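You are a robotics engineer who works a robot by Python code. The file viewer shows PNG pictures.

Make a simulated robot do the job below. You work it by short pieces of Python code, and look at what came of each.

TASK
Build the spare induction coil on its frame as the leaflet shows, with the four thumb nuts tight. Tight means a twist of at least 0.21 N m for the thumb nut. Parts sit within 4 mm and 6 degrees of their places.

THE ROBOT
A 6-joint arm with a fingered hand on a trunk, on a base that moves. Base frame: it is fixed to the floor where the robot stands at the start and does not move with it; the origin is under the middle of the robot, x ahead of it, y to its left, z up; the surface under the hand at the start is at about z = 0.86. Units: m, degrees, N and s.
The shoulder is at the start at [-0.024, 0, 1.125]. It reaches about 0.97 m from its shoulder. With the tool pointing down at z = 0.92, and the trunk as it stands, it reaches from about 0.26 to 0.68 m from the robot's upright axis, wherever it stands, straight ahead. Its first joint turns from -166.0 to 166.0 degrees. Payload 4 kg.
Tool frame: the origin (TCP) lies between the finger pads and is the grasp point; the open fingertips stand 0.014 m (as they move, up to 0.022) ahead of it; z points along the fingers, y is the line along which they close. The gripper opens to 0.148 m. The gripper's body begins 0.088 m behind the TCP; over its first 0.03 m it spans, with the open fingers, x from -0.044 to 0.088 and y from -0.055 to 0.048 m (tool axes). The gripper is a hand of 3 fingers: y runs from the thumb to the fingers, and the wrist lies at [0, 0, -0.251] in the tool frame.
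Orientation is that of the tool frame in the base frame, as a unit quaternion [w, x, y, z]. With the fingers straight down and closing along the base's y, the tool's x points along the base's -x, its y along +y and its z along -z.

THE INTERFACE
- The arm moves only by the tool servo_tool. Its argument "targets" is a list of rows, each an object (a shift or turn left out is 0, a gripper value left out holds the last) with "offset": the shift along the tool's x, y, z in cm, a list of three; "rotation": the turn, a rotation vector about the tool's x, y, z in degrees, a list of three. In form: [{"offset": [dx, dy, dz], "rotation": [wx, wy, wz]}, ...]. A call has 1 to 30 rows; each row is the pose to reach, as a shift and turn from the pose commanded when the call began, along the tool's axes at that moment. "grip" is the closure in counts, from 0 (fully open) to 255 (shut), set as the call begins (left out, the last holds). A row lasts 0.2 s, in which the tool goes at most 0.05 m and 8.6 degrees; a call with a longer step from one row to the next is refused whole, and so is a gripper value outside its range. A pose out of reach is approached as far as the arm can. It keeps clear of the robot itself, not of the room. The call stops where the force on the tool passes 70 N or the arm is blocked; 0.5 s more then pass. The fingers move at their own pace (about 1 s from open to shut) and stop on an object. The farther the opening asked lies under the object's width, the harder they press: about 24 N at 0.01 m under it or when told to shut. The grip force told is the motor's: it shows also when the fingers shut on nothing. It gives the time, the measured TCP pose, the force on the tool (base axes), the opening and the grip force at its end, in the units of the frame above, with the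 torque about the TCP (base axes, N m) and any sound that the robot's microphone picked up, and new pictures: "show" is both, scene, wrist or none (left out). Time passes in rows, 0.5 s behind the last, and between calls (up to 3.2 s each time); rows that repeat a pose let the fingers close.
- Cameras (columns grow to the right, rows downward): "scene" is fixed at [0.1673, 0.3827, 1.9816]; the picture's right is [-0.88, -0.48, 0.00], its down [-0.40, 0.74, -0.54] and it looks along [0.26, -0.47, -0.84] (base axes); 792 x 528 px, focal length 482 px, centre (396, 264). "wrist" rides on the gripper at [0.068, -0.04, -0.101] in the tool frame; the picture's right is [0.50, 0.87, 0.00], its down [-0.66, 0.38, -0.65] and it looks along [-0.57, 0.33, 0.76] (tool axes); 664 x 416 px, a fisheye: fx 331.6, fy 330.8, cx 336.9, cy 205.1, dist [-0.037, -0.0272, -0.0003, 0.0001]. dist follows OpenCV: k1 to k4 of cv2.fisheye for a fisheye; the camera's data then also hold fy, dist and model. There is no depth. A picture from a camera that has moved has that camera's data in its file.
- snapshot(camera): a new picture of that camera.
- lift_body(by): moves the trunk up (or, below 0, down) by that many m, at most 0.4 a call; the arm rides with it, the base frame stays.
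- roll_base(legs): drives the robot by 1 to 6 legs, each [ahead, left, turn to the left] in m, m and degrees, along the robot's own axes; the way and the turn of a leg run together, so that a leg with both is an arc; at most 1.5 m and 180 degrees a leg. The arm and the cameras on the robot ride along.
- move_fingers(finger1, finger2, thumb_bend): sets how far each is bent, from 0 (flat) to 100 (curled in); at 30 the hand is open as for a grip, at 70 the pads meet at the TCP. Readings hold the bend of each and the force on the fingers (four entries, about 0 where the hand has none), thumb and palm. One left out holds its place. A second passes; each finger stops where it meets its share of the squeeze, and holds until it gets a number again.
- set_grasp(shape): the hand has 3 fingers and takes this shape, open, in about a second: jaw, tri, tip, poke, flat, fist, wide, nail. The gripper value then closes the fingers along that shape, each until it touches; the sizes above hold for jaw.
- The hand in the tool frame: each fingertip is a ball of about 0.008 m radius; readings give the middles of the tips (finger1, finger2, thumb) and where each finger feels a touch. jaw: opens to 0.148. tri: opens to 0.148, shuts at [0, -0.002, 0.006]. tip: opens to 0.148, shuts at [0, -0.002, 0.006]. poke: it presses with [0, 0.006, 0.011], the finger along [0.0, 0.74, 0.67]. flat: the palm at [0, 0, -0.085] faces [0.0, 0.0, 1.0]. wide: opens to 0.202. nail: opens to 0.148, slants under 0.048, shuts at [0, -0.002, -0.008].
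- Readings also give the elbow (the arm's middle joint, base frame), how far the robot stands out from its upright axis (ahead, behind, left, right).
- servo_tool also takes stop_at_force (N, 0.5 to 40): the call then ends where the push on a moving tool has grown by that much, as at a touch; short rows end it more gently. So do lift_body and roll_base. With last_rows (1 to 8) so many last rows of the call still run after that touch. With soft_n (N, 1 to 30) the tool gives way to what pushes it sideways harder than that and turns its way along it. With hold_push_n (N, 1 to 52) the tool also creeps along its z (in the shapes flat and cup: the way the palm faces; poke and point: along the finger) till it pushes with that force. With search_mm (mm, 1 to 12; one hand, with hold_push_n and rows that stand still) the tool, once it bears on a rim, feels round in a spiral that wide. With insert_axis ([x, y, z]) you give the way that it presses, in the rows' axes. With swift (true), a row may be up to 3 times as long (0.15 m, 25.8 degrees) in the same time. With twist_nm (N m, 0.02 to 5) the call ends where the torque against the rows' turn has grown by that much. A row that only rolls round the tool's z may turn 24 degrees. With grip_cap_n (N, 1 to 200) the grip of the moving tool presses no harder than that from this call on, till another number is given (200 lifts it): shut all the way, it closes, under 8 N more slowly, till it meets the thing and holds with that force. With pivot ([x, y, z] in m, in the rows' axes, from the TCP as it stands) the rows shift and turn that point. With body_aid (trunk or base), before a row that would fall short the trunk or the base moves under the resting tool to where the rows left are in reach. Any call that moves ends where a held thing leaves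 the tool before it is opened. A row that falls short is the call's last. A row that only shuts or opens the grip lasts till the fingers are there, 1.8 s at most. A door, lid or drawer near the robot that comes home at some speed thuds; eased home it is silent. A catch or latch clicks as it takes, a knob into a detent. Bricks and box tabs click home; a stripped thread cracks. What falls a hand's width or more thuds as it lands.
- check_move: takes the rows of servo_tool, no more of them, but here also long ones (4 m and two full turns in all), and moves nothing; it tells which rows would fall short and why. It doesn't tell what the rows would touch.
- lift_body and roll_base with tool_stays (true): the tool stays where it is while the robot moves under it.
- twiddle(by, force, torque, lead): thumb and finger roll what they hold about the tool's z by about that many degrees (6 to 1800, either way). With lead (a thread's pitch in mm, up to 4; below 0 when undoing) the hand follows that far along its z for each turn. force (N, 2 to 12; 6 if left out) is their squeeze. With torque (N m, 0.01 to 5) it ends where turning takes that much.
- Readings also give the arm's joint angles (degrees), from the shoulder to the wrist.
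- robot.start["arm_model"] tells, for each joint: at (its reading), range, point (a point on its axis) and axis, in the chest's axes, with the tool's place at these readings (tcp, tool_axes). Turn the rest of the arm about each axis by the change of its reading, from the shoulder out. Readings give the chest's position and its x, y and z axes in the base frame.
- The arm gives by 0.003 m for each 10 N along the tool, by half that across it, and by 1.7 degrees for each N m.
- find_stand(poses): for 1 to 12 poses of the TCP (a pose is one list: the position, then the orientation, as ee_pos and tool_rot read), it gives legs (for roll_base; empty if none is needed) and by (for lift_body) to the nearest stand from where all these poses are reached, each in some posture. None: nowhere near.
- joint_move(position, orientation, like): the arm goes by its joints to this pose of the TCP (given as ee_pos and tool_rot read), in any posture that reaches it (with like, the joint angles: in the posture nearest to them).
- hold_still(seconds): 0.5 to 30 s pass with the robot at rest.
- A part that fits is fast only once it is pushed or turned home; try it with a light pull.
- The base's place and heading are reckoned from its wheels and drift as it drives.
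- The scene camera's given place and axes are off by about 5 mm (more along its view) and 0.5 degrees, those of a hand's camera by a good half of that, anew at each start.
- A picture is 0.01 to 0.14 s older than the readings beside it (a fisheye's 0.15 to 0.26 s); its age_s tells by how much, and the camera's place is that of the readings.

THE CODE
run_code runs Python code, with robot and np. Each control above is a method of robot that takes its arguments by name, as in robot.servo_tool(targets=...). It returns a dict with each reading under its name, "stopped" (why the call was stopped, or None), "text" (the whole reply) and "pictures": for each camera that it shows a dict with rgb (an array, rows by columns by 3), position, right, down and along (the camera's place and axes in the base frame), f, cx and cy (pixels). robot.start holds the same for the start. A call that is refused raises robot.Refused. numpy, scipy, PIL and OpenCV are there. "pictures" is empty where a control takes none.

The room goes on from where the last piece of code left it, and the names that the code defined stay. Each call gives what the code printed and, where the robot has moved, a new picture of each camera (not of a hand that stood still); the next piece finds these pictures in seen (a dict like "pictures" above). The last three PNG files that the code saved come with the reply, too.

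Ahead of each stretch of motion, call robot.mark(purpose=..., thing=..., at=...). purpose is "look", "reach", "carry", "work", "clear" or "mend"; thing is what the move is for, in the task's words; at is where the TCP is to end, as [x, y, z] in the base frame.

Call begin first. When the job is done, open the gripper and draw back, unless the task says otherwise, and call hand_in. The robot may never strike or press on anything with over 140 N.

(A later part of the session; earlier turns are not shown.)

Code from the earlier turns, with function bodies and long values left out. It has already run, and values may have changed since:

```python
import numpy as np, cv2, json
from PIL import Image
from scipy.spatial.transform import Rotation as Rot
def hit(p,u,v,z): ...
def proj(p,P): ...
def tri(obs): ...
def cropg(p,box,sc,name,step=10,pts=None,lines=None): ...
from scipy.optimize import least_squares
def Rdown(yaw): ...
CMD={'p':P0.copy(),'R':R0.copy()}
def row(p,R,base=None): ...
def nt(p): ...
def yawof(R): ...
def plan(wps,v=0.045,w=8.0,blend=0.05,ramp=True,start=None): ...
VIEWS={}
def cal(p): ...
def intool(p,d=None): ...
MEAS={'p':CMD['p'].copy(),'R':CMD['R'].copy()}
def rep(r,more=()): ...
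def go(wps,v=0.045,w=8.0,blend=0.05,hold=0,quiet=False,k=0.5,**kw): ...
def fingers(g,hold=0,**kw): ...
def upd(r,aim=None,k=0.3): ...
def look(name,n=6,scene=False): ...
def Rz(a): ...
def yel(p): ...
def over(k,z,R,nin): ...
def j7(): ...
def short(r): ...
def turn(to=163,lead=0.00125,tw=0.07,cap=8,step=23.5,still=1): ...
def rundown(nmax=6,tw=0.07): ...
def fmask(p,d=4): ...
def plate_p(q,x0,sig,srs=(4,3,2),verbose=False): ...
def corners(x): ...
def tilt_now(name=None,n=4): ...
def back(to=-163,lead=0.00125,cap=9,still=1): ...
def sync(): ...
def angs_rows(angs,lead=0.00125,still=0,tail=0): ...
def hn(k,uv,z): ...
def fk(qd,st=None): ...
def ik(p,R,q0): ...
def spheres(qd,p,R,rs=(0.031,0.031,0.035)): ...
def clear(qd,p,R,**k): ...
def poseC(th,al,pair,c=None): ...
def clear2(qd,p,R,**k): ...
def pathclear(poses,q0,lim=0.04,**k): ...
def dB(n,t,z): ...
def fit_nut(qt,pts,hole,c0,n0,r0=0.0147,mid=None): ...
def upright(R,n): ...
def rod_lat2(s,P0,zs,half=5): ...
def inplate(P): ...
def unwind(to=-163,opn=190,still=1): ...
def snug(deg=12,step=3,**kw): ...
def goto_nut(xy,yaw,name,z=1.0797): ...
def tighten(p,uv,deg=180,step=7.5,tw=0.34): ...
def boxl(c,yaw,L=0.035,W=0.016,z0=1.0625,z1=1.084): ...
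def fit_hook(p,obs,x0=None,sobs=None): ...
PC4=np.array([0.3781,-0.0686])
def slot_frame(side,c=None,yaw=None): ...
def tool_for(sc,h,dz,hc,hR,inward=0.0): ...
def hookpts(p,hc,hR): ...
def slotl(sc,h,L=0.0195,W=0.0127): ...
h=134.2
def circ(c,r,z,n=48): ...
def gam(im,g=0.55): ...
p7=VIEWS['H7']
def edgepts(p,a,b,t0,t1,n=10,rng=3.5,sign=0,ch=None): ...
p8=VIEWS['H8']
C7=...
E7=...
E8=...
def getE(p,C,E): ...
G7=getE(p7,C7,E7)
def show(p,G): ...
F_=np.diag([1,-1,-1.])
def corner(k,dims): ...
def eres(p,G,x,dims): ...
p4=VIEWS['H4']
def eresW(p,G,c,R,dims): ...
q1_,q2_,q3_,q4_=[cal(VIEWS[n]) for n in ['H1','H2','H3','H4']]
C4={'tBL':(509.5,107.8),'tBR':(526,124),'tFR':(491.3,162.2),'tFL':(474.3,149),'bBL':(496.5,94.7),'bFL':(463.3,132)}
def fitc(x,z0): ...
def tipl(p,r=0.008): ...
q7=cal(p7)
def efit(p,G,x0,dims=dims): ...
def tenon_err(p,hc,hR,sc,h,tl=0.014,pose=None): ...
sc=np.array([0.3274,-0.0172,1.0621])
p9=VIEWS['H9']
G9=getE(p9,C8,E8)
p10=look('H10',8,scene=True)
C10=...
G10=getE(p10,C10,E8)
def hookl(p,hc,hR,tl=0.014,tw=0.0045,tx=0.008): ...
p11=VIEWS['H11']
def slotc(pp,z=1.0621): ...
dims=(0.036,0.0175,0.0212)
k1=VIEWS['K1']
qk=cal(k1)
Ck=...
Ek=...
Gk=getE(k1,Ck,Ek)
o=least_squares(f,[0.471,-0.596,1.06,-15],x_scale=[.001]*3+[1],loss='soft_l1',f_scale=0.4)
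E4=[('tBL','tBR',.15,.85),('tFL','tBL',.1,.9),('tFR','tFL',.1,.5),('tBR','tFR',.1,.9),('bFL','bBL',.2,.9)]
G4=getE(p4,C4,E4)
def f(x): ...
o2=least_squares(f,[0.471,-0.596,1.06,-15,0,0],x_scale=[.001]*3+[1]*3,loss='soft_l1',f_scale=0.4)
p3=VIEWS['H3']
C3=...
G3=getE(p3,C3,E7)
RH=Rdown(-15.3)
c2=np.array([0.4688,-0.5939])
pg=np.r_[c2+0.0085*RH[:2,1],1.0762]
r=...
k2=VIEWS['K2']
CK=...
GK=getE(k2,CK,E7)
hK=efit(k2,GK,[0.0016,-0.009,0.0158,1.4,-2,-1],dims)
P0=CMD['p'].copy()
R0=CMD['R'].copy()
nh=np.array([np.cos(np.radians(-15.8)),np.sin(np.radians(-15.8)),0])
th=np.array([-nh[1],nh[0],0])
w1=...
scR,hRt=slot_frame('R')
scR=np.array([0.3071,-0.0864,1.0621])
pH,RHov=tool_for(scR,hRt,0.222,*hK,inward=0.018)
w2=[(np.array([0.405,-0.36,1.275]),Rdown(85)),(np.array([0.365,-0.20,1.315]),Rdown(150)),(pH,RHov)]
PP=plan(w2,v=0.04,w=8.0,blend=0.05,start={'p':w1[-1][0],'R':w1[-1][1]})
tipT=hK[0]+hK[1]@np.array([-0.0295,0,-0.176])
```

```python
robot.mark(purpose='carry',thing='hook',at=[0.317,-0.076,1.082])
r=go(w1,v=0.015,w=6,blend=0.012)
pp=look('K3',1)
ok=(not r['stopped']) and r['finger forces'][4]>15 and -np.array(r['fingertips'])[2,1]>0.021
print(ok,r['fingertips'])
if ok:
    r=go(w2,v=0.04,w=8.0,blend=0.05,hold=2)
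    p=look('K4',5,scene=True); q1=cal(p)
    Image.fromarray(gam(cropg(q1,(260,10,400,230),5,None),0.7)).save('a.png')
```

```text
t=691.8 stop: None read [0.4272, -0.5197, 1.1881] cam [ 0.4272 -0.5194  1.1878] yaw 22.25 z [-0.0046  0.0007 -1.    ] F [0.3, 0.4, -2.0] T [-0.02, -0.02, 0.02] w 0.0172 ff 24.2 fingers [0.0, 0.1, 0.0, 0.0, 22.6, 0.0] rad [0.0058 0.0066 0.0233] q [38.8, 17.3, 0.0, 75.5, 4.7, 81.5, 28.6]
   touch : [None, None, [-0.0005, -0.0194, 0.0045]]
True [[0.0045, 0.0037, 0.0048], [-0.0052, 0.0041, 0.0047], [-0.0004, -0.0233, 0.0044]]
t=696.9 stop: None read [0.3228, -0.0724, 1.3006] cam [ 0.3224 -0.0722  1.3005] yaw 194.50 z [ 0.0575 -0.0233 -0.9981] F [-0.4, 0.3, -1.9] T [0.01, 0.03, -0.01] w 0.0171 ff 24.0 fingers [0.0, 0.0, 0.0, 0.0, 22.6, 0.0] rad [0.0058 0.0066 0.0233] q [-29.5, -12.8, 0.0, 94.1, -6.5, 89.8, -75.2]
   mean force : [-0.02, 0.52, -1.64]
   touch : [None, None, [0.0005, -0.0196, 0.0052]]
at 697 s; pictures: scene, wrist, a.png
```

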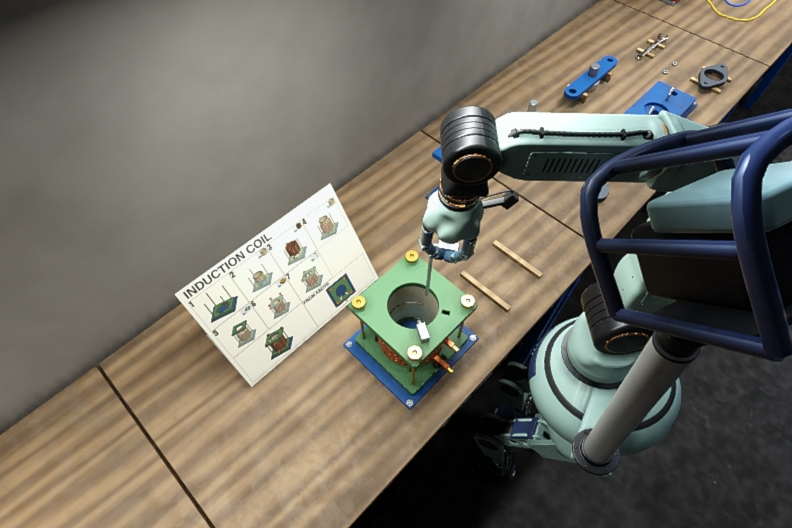

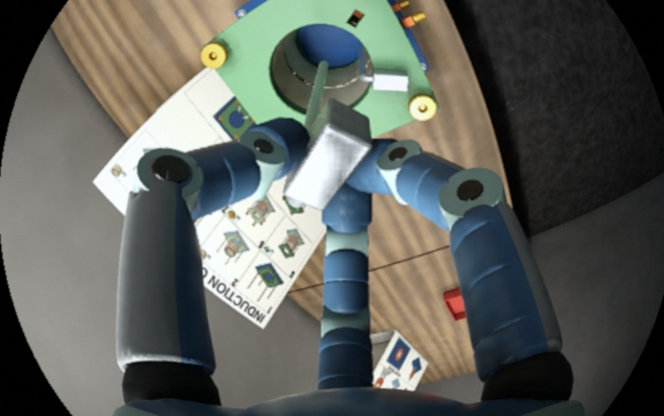

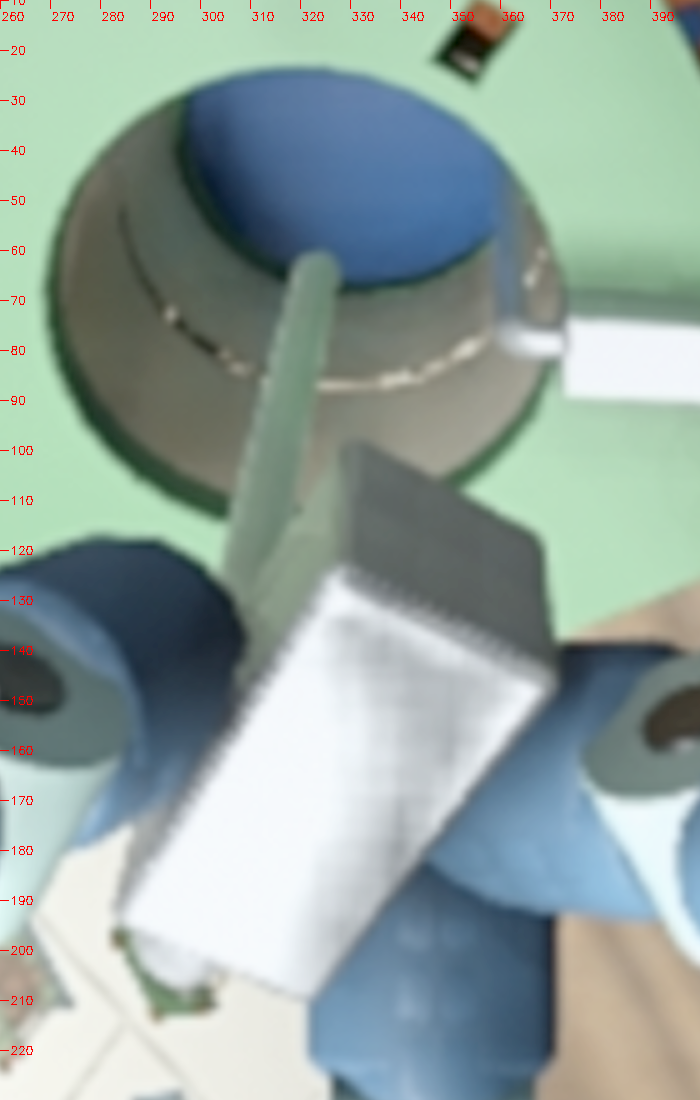

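```python
k4=VIEWS['K4']; qk=cal(k4)
CK4={'tBL':(327.3,122.7),'tBR':(371,146.7),'tFR':(322,210),'tFL':(283.5,193.5),'bBL':(329.3,97.3),'bBR':(368,117.5),'bFL':(289,160)}
EK=[('tBL','tBR',.12,.88),('tFL','tBL',.35,.9),('tBR','tFR',.08,.9),('bBR','tBR',.15,.6),('bBL','bBR',.1,.9),('bFL','bBL',.55,.9)]
GK4=getE(k4,CK4,EK); GK4+=[('tFR','tFL',np.array([(290,196.8),(300,201),(310,205.2),(318,208.5)]))]
h4a=efit(k4,GK4,[0.0023,-0.009,0.0184,0,-3,-1],dims)
rodtip=np.array([-0.0295,0,-0.176])
def efit2(p,G,tip,x0):
    qt=intool(p)
    def f(x):
        R=F_@Rot.from_euler('zyx',x[3:],degrees=True).as_matrix()
        return np.r_[eres(p,G,x,dims),3*(np.ravel(proj(qt,x[:3]+R@rodtip))-tip)]
    o=least_squares(f,x0,x_scale=[.001]*3+[1]*3); print(np.round(o.x,4),np.round(np.sqrt(np.mean(o.fun**2)),2),np.round(o.fun[-2:]/3,1))
    return o.x[:3],F_@Rot.from_euler('zyx',o.x[3:],degrees=True).as_matrix()
h4=efit2(k4,GK4,(323.3,63.5),[0.0023,-0.009,0.0184,0,-3,-1])
p5=VIEWS['H5']; G5=getE(p5,C7,E7[:1]+E7[3:6]+E7[1:3]); efit(p5,G5,[0,-0.009,0.0184,0,-3,-1],dims); efit2(p5,G5,(331.7,63.5),[0,-0.009,0.0184,0,-3,-1])
print('tip',k4['tp']+k4['tR']@(h4[0]+h4[1]@rodtip),'tilt',tenon_err(k4,*h4,scR,hRt,tl=0.012))
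S4=np.array([hit(qk,u,v,1.0621) for u,v in [(346.3,22),(355.3,27),(364.3,12.7)]]); print(S4,(S4[0]+S4[2])/2)
im=gam(cropg(qk,(260,0,420,230),5,None,lines=hookl(k4,*h4,tl=0)+slotl(scR,hRt)+[circ(PC4,0.056,1.0621)]),0.7); Image.fromarray(im).save('a.png')
```

```text
[ 0.0023 -0.0094  0.0182  0.1262 -2.5163  0.4292] 0.69
[ 0.0023 -0.009   0.0185  1.1527 -2.9945 -0.3271] 0.69 [-0.1 -0. ]
[-0.0009 -0.0086  0.019   1.3055 -4.0389 -1.7827] 0.58
[-0.0004 -0.0085  0.0187  1.7779 -5.0227 -2.2831] 0.59 [-0.1  0.1]
tip [ 0.35290586 -0.07941666  1.1062649 ] tilt (array([-18.5,   0. , 208.2]), array([ 1.8, -0.2,  1.4]))
[[ 0.31576819 -0.08887952  1.0621    ]
 [ 0.31315152 -0.07870835  1.0621    ]
 [ 0.29553078 -0.08397058  1.0621    ]] [ 0.30564949 -0.08642505  1.0621    ]
at 697 s; pictures: a.png
```

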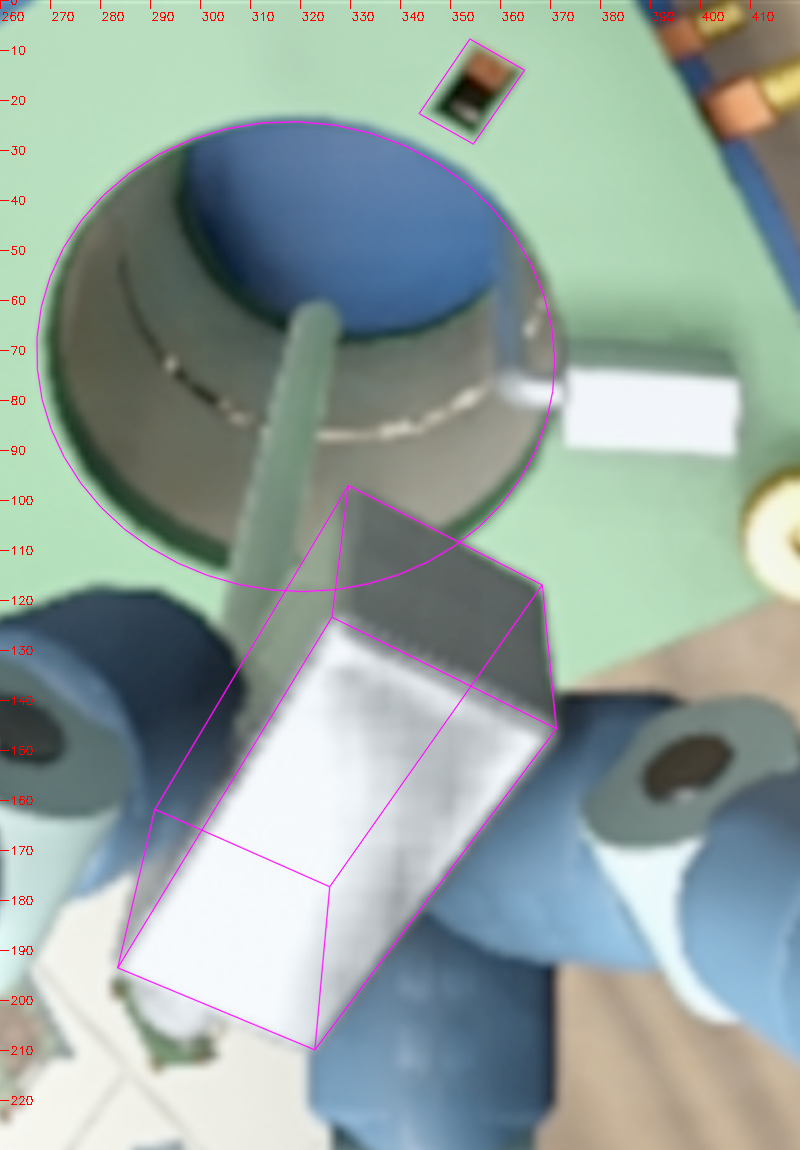

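```python
hc,hR=h4
scR=np.array([0.3068,-0.0864,1.0621])
pm,Rm=tool_for(scR,hRt,0.14,hc,hR,inward=0.012); pa,Ra=tool_for(scR,hRt,0.039,hc,hR); pb,Rb=tool_for(scR,hRt,0,hc,hR)
print(pm,pa,pb)
t=robot.check_move(targets=[row(*x) for x in plan([(pm,Rm),(pa,Ra),(pb,Rb)],v=0.025)])['text']; print(t[:260])
if 'every row' in t:
    sync()
    robot.mark(purpose='carry',thing='hook',at=[float(x) for x in pb])
    r=go([(pm,Rm),(pa,Ra)],v=0.025,w=4,blend=0.03,hold=2)
    p=look('K5',6); q1=cal(p)
    Image.fromarray(gam(cropg(q1,(270,50,400,230),6,None,lines=slotl(scR,hRt)),0.7)).save('a.png')
```

```text
[ 0.31631277 -0.07467704  1.22064874] [ 0.30467943 -0.07762073  1.11964874] [ 0.30467943 -0.07762073  1.08064874]
every row is in reach
fingertips at the last pose, as now bent (base frame): [[0.298, -0.075, 1.074], [0.308, -0.073, 1.075], [0.309, -0.101, 1.075]]
t=699.2 stop: None read [0.3034, -0.079, 1.1201] cam [ 0.3045 -0.0782  1.1197] yaw 192.85 z [ 0.0485  0.004  -0.9988] F [0.1, 0.4, -1.5] T [-0.02, 0.01, 0.0] w 0.0171 ff 23.3 fingers [0.0, 0.0, 0.1, 0.0, 22.6, 0.0] rad [0.0058 0.0066 0.0233] q [-26.7, -12.5, 0.0, 124.2, -5.2, 59.0, -73.7]
   mean force : [0.28, 0.09, -2.82]
   touch : [None, None, [-0.0002, -0.0183, 0.0057]]
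at 699 s; pictures: scene, wrist, a.png
```

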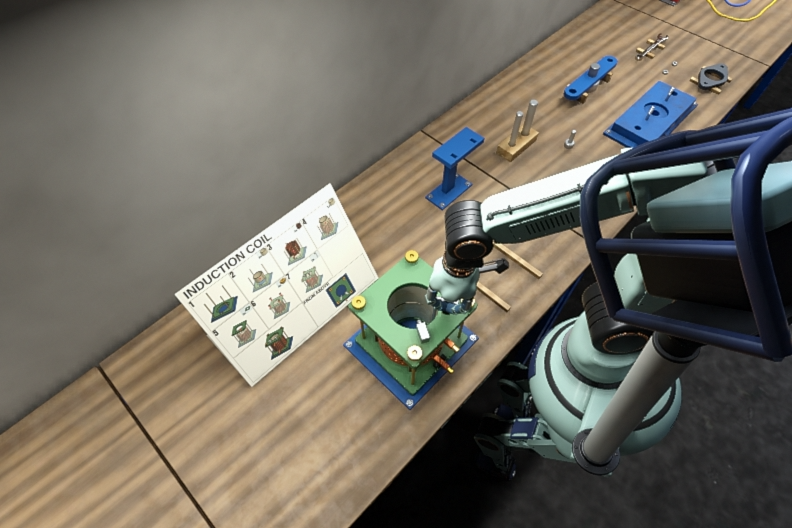

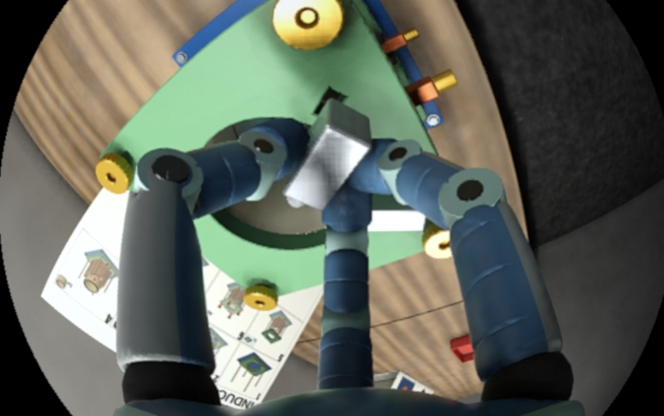

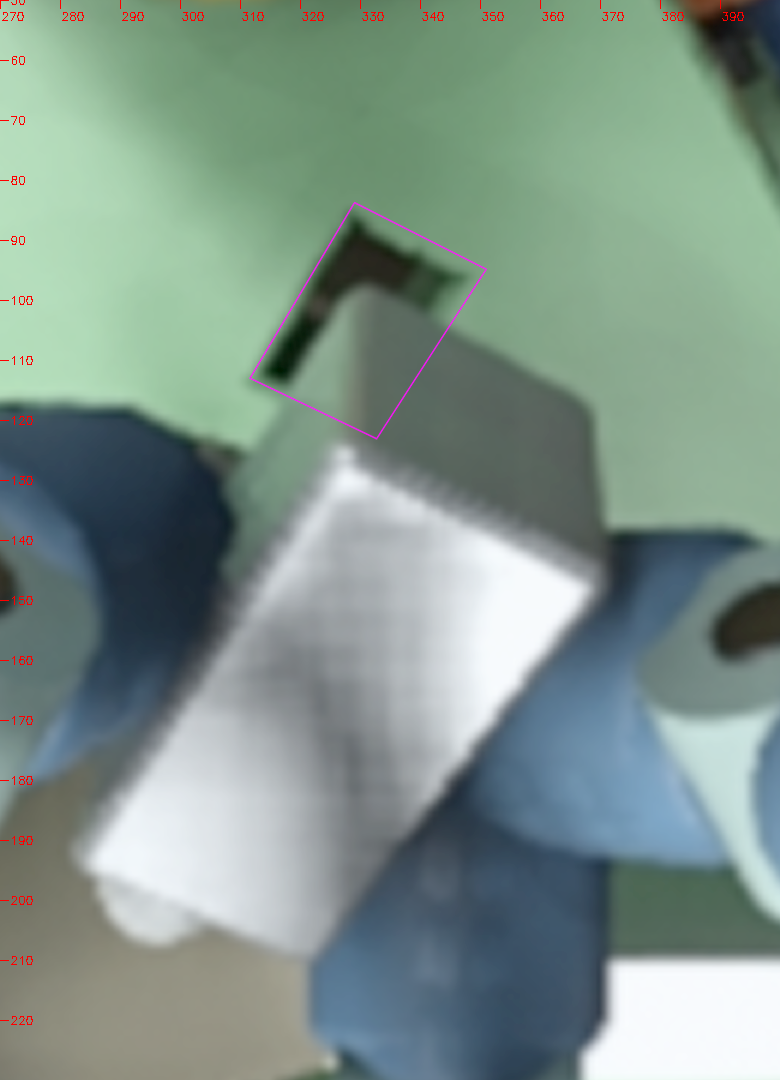

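```python
k5=VIEWS['K5']; qk=cal(k5)
Image.fromarray(np.hstack([gam(cropg(qk,(305,75,360,125),14,None,step=5),0.6),gam(cropg(q7,(309,72,364,122),14,None,step=5),0.6)])).save('a.png')
EK5=EK+[('tFR','tFL',.08,.35)]
GK5=getE(k5,CK4,EK5); h5=efit(k5,GK5,[0.0023,-0.009,0.0184,0,-3,-1],dims)
im=gam(cropg(qk,(270,85,390,220),7,None,lines=hookl(k5,*h4,tl=0)),0.7)
for a,b,P in GK5:
    for u in P: cv2.circle(im,(int(round((u[0]-270)*7)),int(round((u[1]-85)*7))),2,(255,0,0),-1)
Image.fromarray(im).save('b.png')
for uv in [(329.3,85.7),(348.7,95.3),(312.5,112.3)]: print(np.round(1000*Rz(hRt).T@(hit(qk,*uv,1.0621)-scR),1))
print(tenon_err(k5,*h4,scR,hRt,tl=0.012),tenon_err(k5,*h5,scR,hRt,tl=0.012))
# the same figures for hook 1, whose true seat is now known
h7n=efit(p7,G7,[0,-0.009,0.0184,0,-3,-1],dims); print('hook1 first try',tenon_err(p8,*h7n,sc,h,tl=0.012))
G11=getE(p11,C10,E8); h11=efit(p11,G11,[0,-0.009,0.0184,0,-7,12],dims); print('hook1 seated',tenon_err(p11,*h11,sc,h,tl=0.012))
h9n=efit(p9,G9,[0,-0.009,0.0184,0,-7,12],dims); print('hook1 second try',tenon_err(p10,*h9n,sc,h,tl=0.012))
```

```text
[ 0.0029 -0.0101  0.0173 -0.555  -4.395   2.2801] 0.69
[8.8 5.7 0. ]
[ 8.9 -5.5  0. ]
[-9.2  6.1  0. ]
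(array([ 0.3,  0.5, 27. ]), array([ 0.1, -0.2, -0.2])) (array([ 1.4,  2.2, 28.1]), array([ 2.7, -1.6, -2.1]))
[-0.0007 -0.0084  0.0191  2.1272 -4.9648 -1.8173] 0.7
hook1 first try (array([-3.9, -1. ,  1.4]), array([0.5, 0.9, 0.4]))
[ 0.0006 -0.0108  0.0169  2.6277 -8.2599 13.7444] 0.63
hook1 seated (array([  0.8,   0.9, -11.1]), array([ 1.2, -0.3,  0.1]))
[-0.0001 -0.0094  0.0179  2.1519 -6.2002  7.8261] 0.56
hook1 second try (array([-1.5, -1.8,  0.7]), array([ 0.2, -0.2, -0. ]))
at 699 s; pictures: a.png, b.png
```

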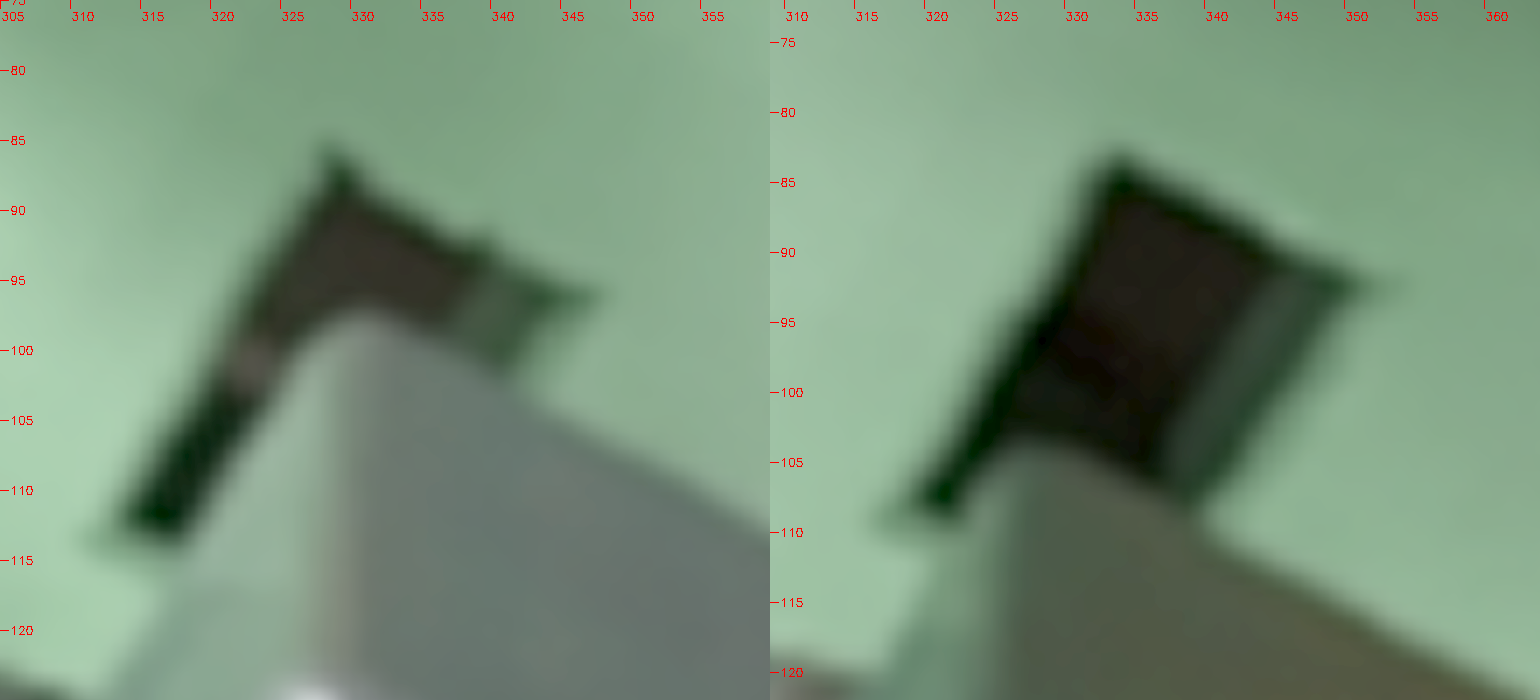

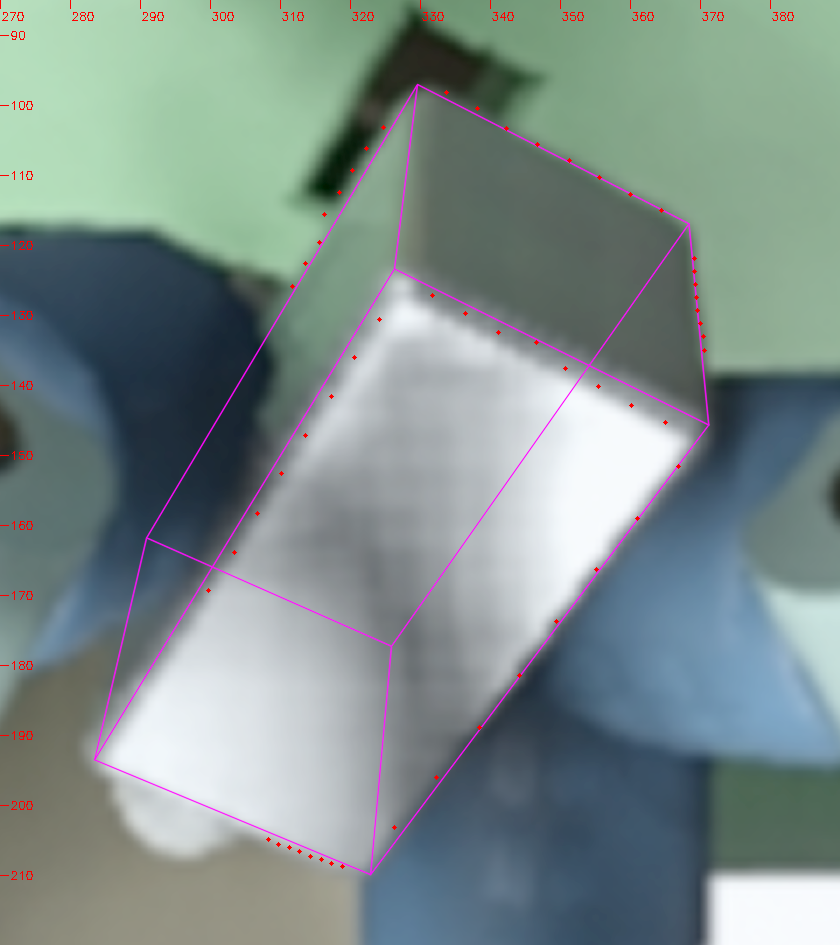

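```python
sync(); P0=CMD['p'].copy(); R0=CMD['R'].copy()
dzs=np.r_[np.cumsum([0.003,0.0045,0.0045,0.0045,0.004,0.0025])]
dzs=np.r_[dzs,dzs[-1]+np.cumsum([0.0015]*13)]
print(dzs)
rows=[row(P0+[0,0,-d],R0) for d in dzs]; rows+=[rows[-1]]
robot.mark(purpose='carry',thing='hook',at=[float(P0[0]),float(P0[1]),1.0805])
r=upd(robot.servo_tool(targets=rows,stop_at_force=4.5)); rep(r)
p=look('K6',3); q1=cal(p)
Image.fromarray(gam(cropg(q1,(270,80,390,225),7,None,lines=hookl(p,*h4,tl=0)),0.6)).save('a.png')
print(tenon_err(p,*h4,scR,hRt,tl=0.012))
```

```text
[0.003  0.0075 0.012  0.0165 0.0205 0.023  0.0245 0.026  0.0275 0.029
 0.0305 0.032  0.0335 0.035  0.0365 0.038  0.0395 0.041  0.0425]
t=702.2 stop: stopped in row 13: the force on the tool changed by as much as was asked; the commanded pose now lies on the row's line, as far along as the tool got read [0.3041, -0.0781, 1.0918] cam [ 0.3049 -0.0772  1.0919] yaw 192.88 z [ 0.0479  0.003  -0.9988] F [0.1, -0.5, -2.3] T [0.03, 0.02, 0.02] w 0.0172 ff 23.9 fingers [0.1, 0.0, 0.0, 0.0, 22.2, 0.1] rad [0.0057 0.0057 0.0214] q [-26.4, -10.5, 0.0, 127.2, -5.5, 54.0, -73.5]
   touch : [None, None, [0.0, -0.0182, 0.0044]]
   stopped in row 13 : the force on the tool changed by as much as was asked; the commanded pose now lies on the row's line, as far along as the tool got
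(array([-0.2, -0.3, -0.7]), array([ 0.1, -0.3, -0.2]))
at 702 s; pictures: scene, wrist, a.png
```

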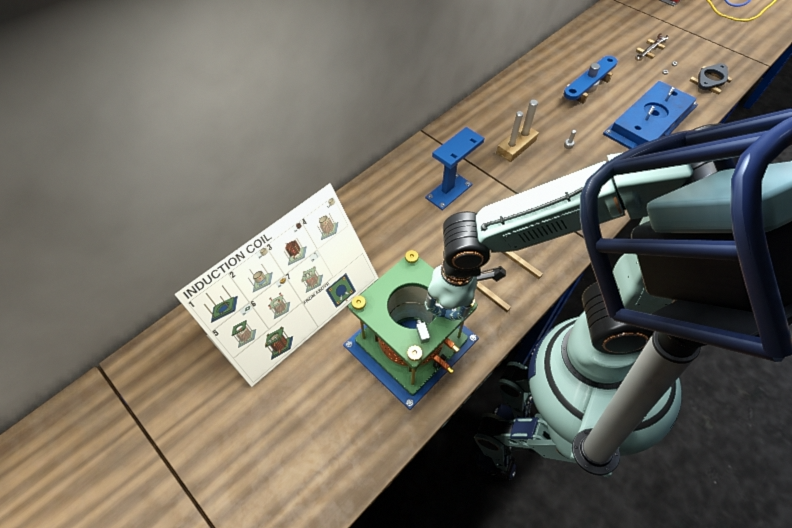

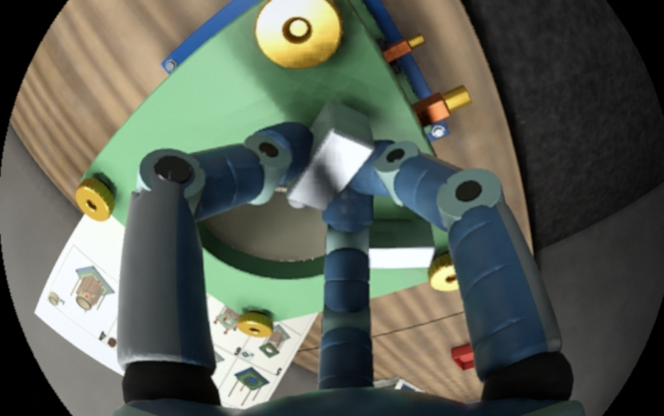

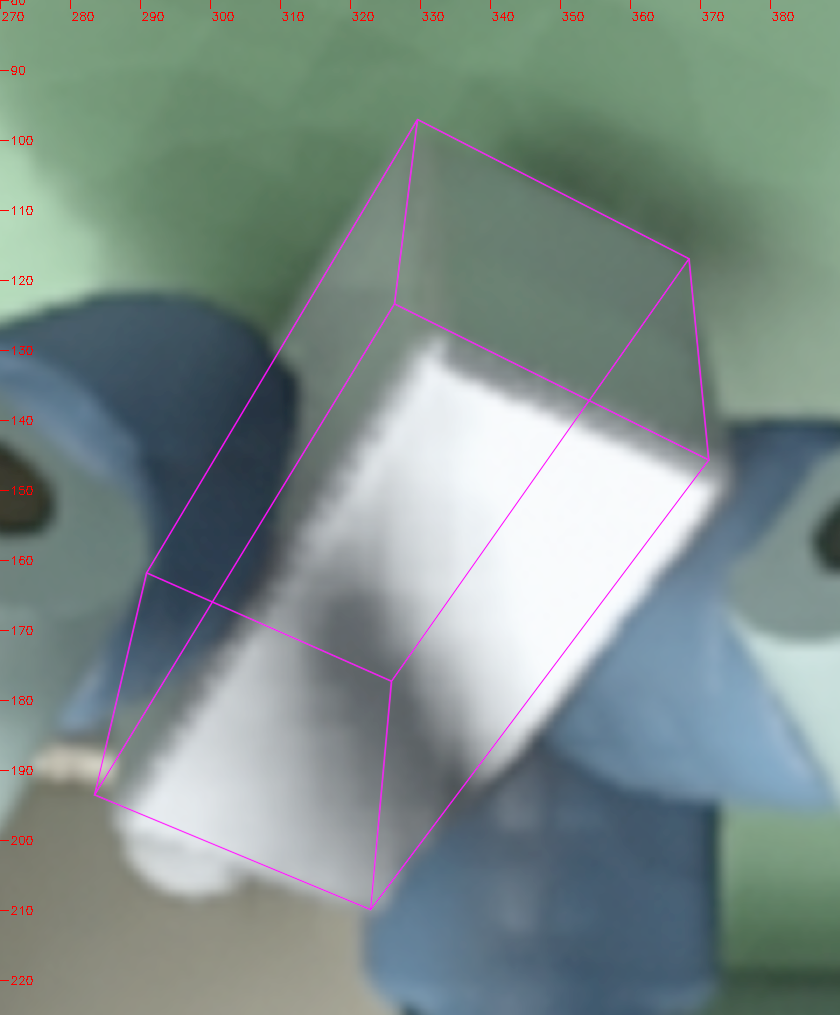

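```python
k6=look('K6',8); qk=cal(k6)
CK6={'tBL':(332.7,128),'tBR':(374.5,148.5),'tFR':(325,210),'tFL':(286,197),'bBL':(330,97.5),'bBR':(368.3,117),'bFL':(288,160)}
EK6=[('tBL','tBR',.12,.88),('tFL','tBL',.1,.9),('tBR','tFR',.08,.9),('bBR','tBR',.1,.6),('bBL','bBR',.2,.9),('bFL','bBL',.55,.9),('tFR','tFL',.08,.35)]
GK6=getE(k6,CK6,EK6); h6=efit(k6,GK6,[0.0023,-0.009,0.0184,0,-3,4],dims)
GK5b=getE(k5,CK4,EK6); h5b=efit(k5,GK5b,[0.0023,-0.009,0.0184,0,-3,4],dims)
print(tenon_err(k6,*h6,scR,hRt,tl=0.012),tenon_err(k6,*h5b,scR,hRt,tl=0.012))
ims=[]
for kk,GG,hh in((k5,GK5b,h5b),(k6,GK6,h6)):
    im=gam(cropg(cal(kk),(270,85,390,220),7,None,lines=hookl(kk,*hh,tl=0.012)+slotl(scR,hRt,0.018,0.011)),0.9)
    for a,b,P in GG:
        for u in P: cv2.circle(im,(int(round((u[0]-270)*7)),int(round((u[1]-85)*7))),2,(255,0,0),-1)
    ims.append(im)
Image.fromarray(np.hstack(ims)).save('a.png')
Image.fromarray(np.hstack([gam(cropg(cal(kk),(270,85,390,220),7,None),0.9) for kk in(k5,k6)])).save('b.png')
# the FR nut as a fixed mark for the camera's shift between the two pictures
def nutc(kk):
    qq=cal(kk); c=np.ravel(proj(qq,np.array([0.2769,-0.125,1.0787]))); return c
print(nutc(k5),nutc(k6))
Image.fromarray(np.hstack([cropg(cal(kk),(255,-5,355,75),8,None,pts=[np.array([0.2769,-0.125,1.0787])]) for kk in(k5,k6)])).save('c.png')
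```

```text
[ 0.0031 -0.01    0.0167  0.7944 -5.0937  5.9319] 0.68
[ 0.0029 -0.01    0.0174 -0.1521 -4.3281  2.2425] 0.72
(array([1.2, 2.1, 1.1]), array([ 6.3, -2.5, -1. ])) (array([0.8, 1.3, 0.4]), array([ 2.7, -1.6, -1.6]))
[309.45379324  21.46909584] [299.3717359   33.62095029]
at 702 s; pictures: a.png, b.png, c.png
```

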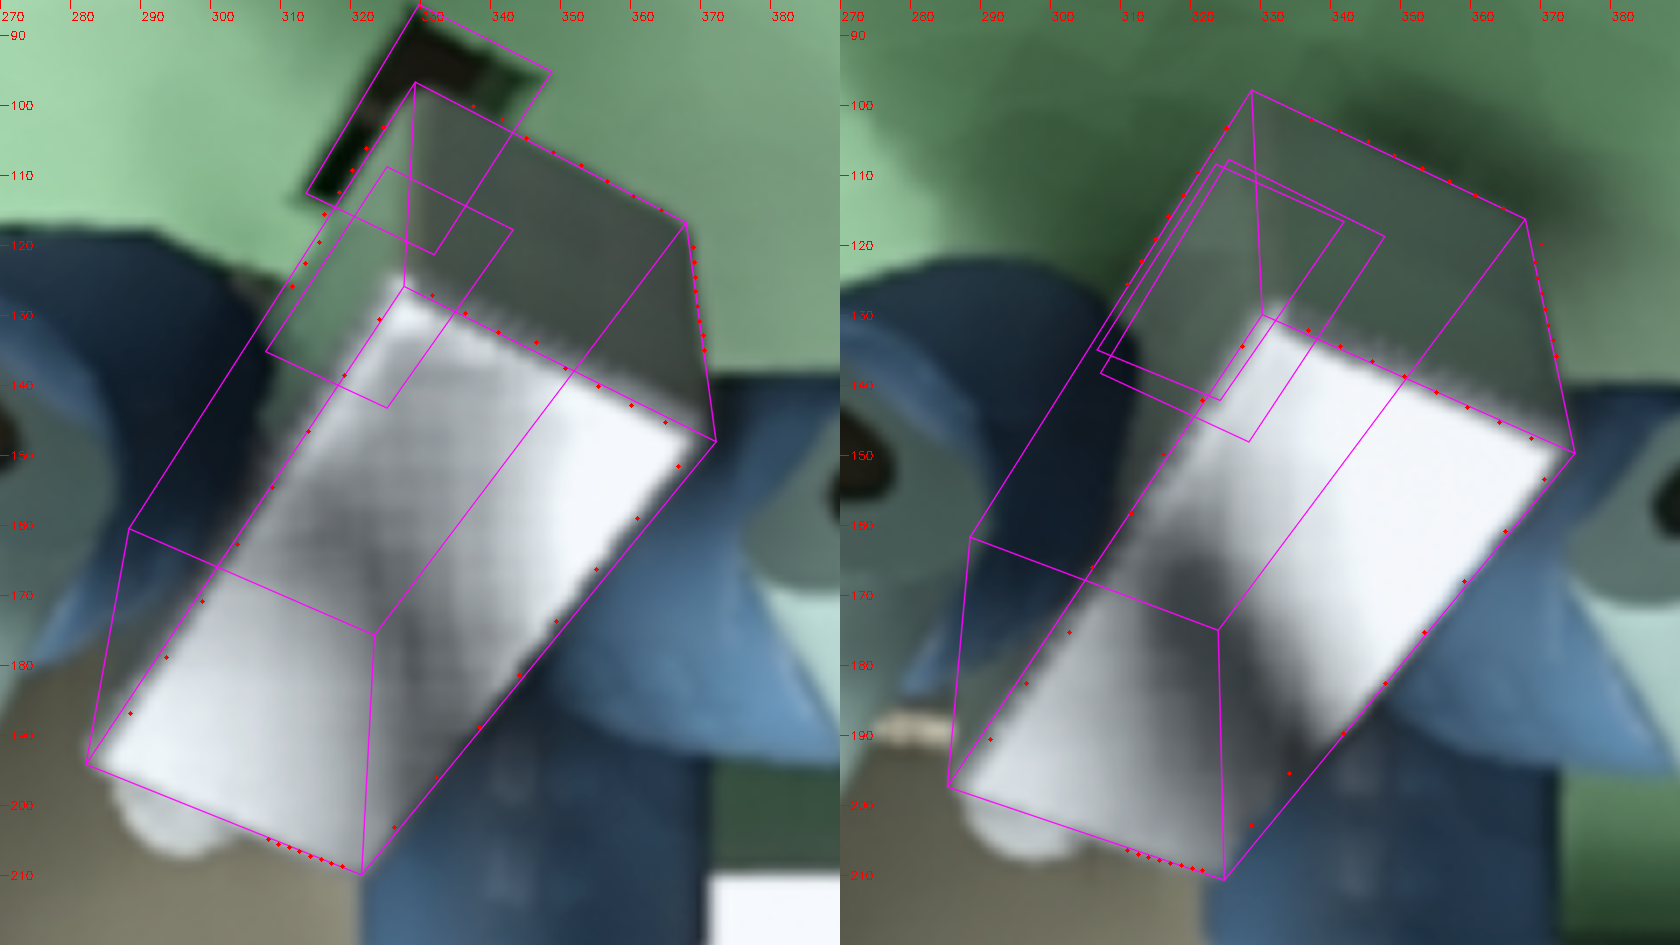

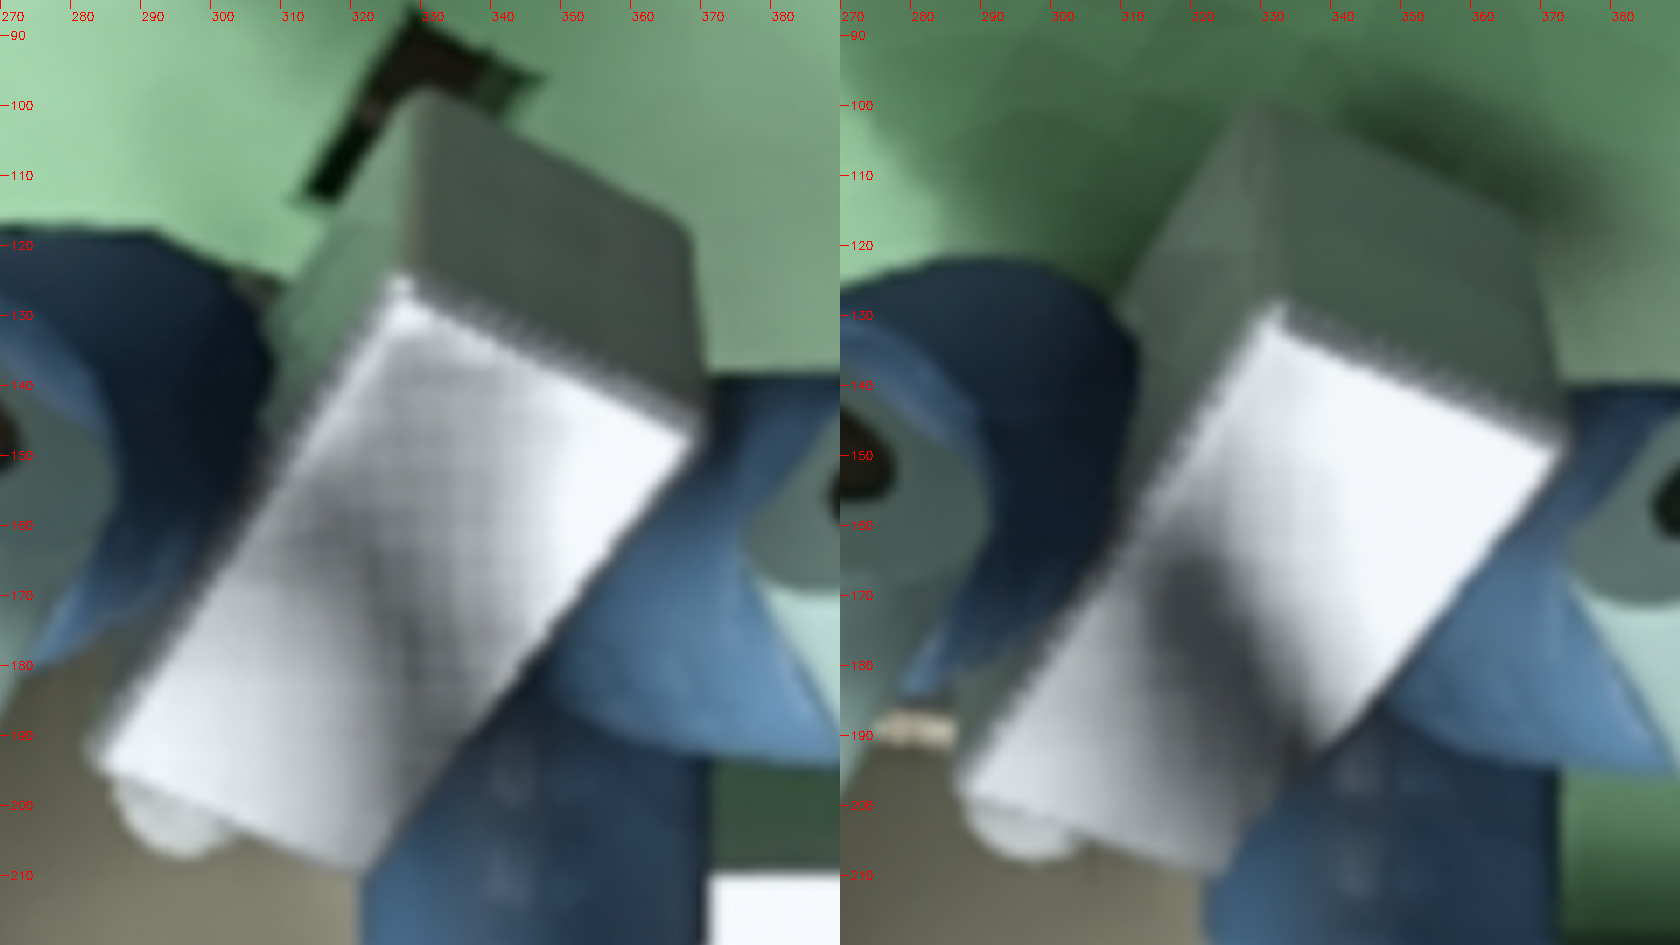

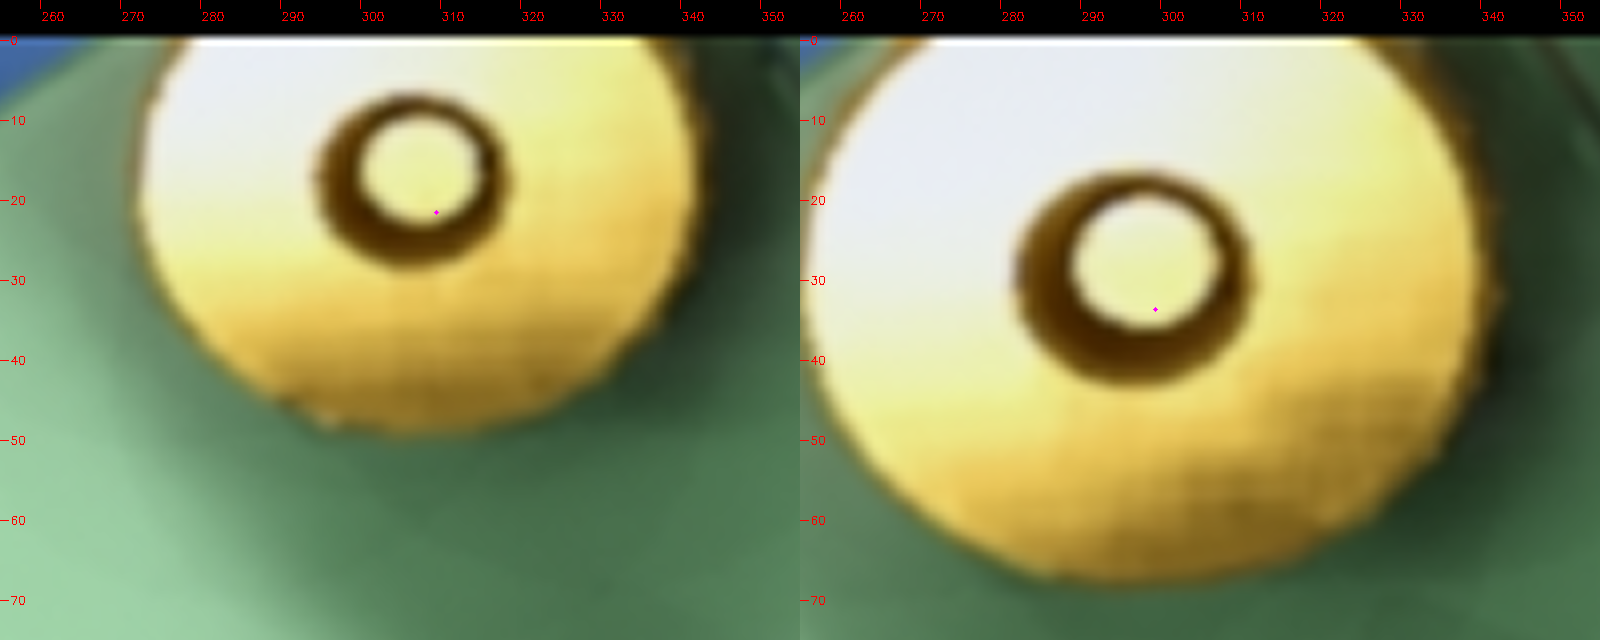

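```python
hRS=h6[1]@h5b[1].T@h4[1]; hcS=h4[0]+h6[0]-h5b[0]
print(tenon_err(k6,hcS,hRS,scR,hRt,tl=0.012))
sync()
tt=hcS+hRS@np.array([-0.0015,0,-0.012]); piv=MEAS['p']+MEAS['R']@tt+Rz(hRt)@np.array([0.0001,0.0002,0])
Rup=Rz(hRt)@hRS.T; pup=piv-Rup@tt
pb=pup+[0,0,-0.0145]; print(pup,Rup[:,2])
robot.mark(purpose='carry',thing='hook',at=[float(x) for x in pb])
r=go([(pup+[0,0,-0.0007],Rup),(pb,Rup)],v=0.0013,w=2,blend=0.001,hold=1,stop_at_force=4.5)
p=look('K7',3); q1=cal(p)
Image.fromarray(gam(cropg(q1,(270,80,390,225),7,None,lines=hookl(p,hcS,hRS,tl=0)),0.7)).save('a.png')
print(tenon_err(p,hcS,hRS,scR,hRt,tl=0.012))
```

```text
(array([ 0.2,  0.5, -0.1]), array([ 3.7, -1.2,  0.5]))
[ 0.30478511 -0.07946984  1.09250123] [ 0.05246787  0.07085039 -0.99610609]
t=703.7 stop: stopped in row 5: the force on the tool changed by as much as was asked; the commanded pose now lies on the row's line, as far along as the tool got read [0.3046, -0.0781, 1.0934] cam [ 0.305  -0.0788  1.0925] yaw 192.13 z [ 0.053   0.0722 -0.996 ] F [0.0, 0.4, -1.1] T [0.0, 0.05, 0.04] w 0.0172 ff 24.0 fingers [0.0, 0.0, 0.0, 0.0, 22.1, 0.0] rad [0.0057 0.0057 0.0214] q [-23.1, -12.0, 0.0, 128.6, -0.5, 51.9, -79.1]
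   touch : [None, None, [0.0001, -0.0176, 0.0039]]
   stopped in row 5 : the force on the tool changed by as much as was asked; the commanded pose now lies on the row's line, as far along as the tool got
(array([-0.1,  0. , -0.1]), array([-0.1,  0.1, -0. ]))
at 704 s; pictures: scene, wrist, a.png
```

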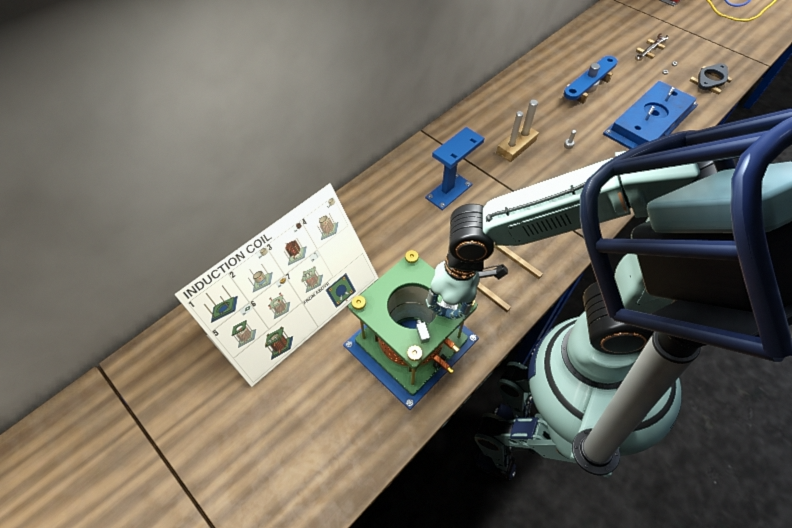

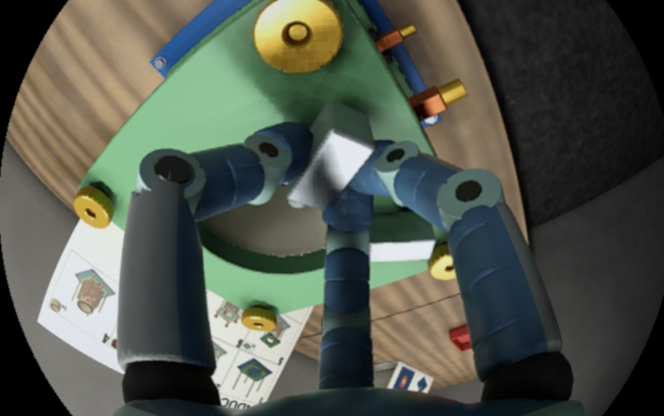

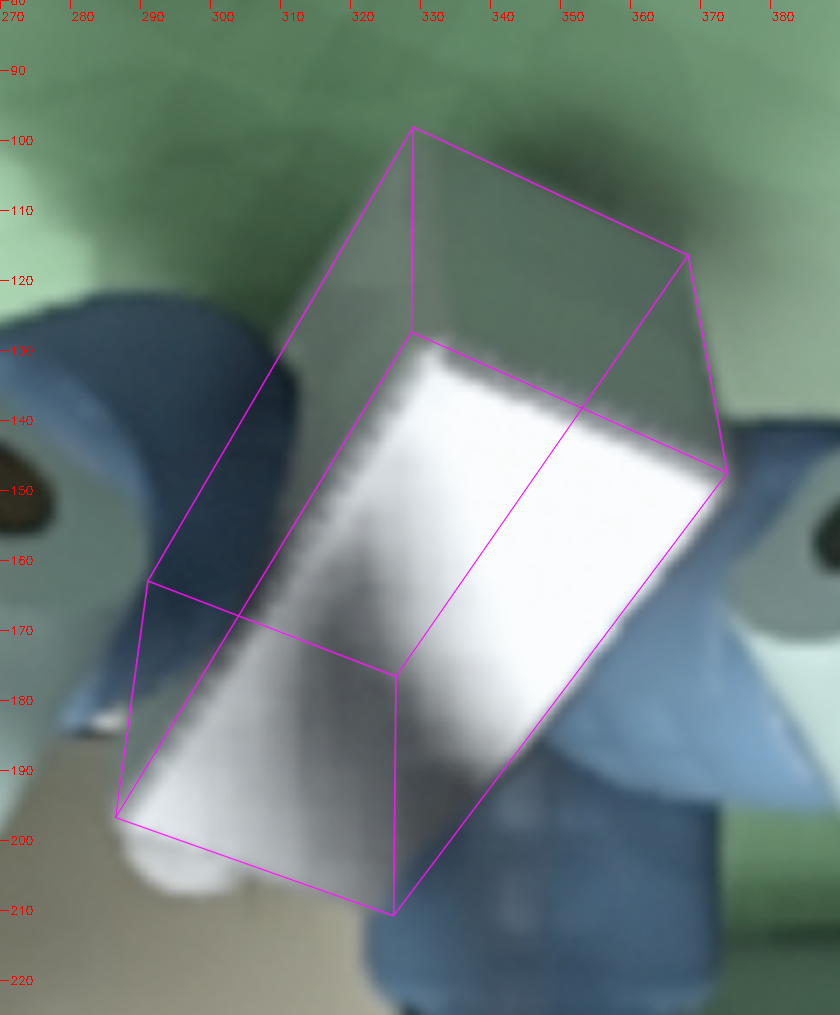

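```python
sync()
ax=(CMD['R'].T@np.array([0,0,-1.])).tolist()
robot.mark(purpose='carry',thing='hook',at=[0.305,-0.079,1.0805])
r=upd(robot.servo_tool(targets=[{'offset':[0,0,0],'rotation':[0,0,0]}]*3,hold_push_n=5,search_mm=2,insert_axis=ax)); rep(r); print(r['text'][:400])
p=look('K8',3); q1=cal(p)
Image.fromarray(gam(cropg(q1,(270,80,390,225),7,None,lines=hookl(p,hcS,hRS,tl=0)),0.7)).save('a.png')
print(tenon_err(p,hcS,hRS,scR,hRt,tl=0.012))
```

```text
t=709.1 stop: stopped in row 3: it sank and bears again, or is held from two sides; the commanded pose is now the measured one read [0.3051, -0.0775, 1.0798] cam [ 0.3056 -0.0774  1.08  ] yaw 192.18 z [ 0.0498  0.0953 -0.9942] F [0.9, -1.1, -1.6] T [0.05, -0.01, -0.02] w 0.0159 ff 24.2 fingers [0.1, 0.0, 0.0, 0.0, 21.1, 0.0] rad [0.0057 0.0052 0.0191] q [-22.2, -11.0, 0.0, 129.7, 1.4, 49.5, -81.2]
   mean force : [0.59, 1.24, 1.17]
   touch : [None, None, [0.0004, -0.0168, 0.0035]]
   the tool went since the first touch : [0.0013, 0.0022, -0.0113]
   stopped in row 3 : it sank and bears again, or is held from two sides; the commanded pose is now the measured one
time: 709.1
ee_pos: [0.3051, -0.0775, 1.0798]
tool_rot: [0.029, -0.107, 0.993, 0.045]
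ft_force: [0.9, -1.1, -1.6]
mean force: [0.59, 1.24, 1.17]
torque: [0.05, -0.01, -0.02]
width: 0.0159
finger_force: 24.2
shape: tip
bend: [71.0, 72.0, 62.0]
finger forces: [0.1, 0.0, 0.0, 0.0, 21.1, 0.0]
fingertips: [[0.0042, 0.0038, 0.0045], [-0.0031, 0.0042, 0.0046], [0.0011, -0.0191, 0.0037]]
touch: [-, -, [0.
(array([ -1.2,  -1.9, -12.8]), array([-1.4,  0.2,  0.1]))
at 709 s; pictures: scene, wrist, a.png
```

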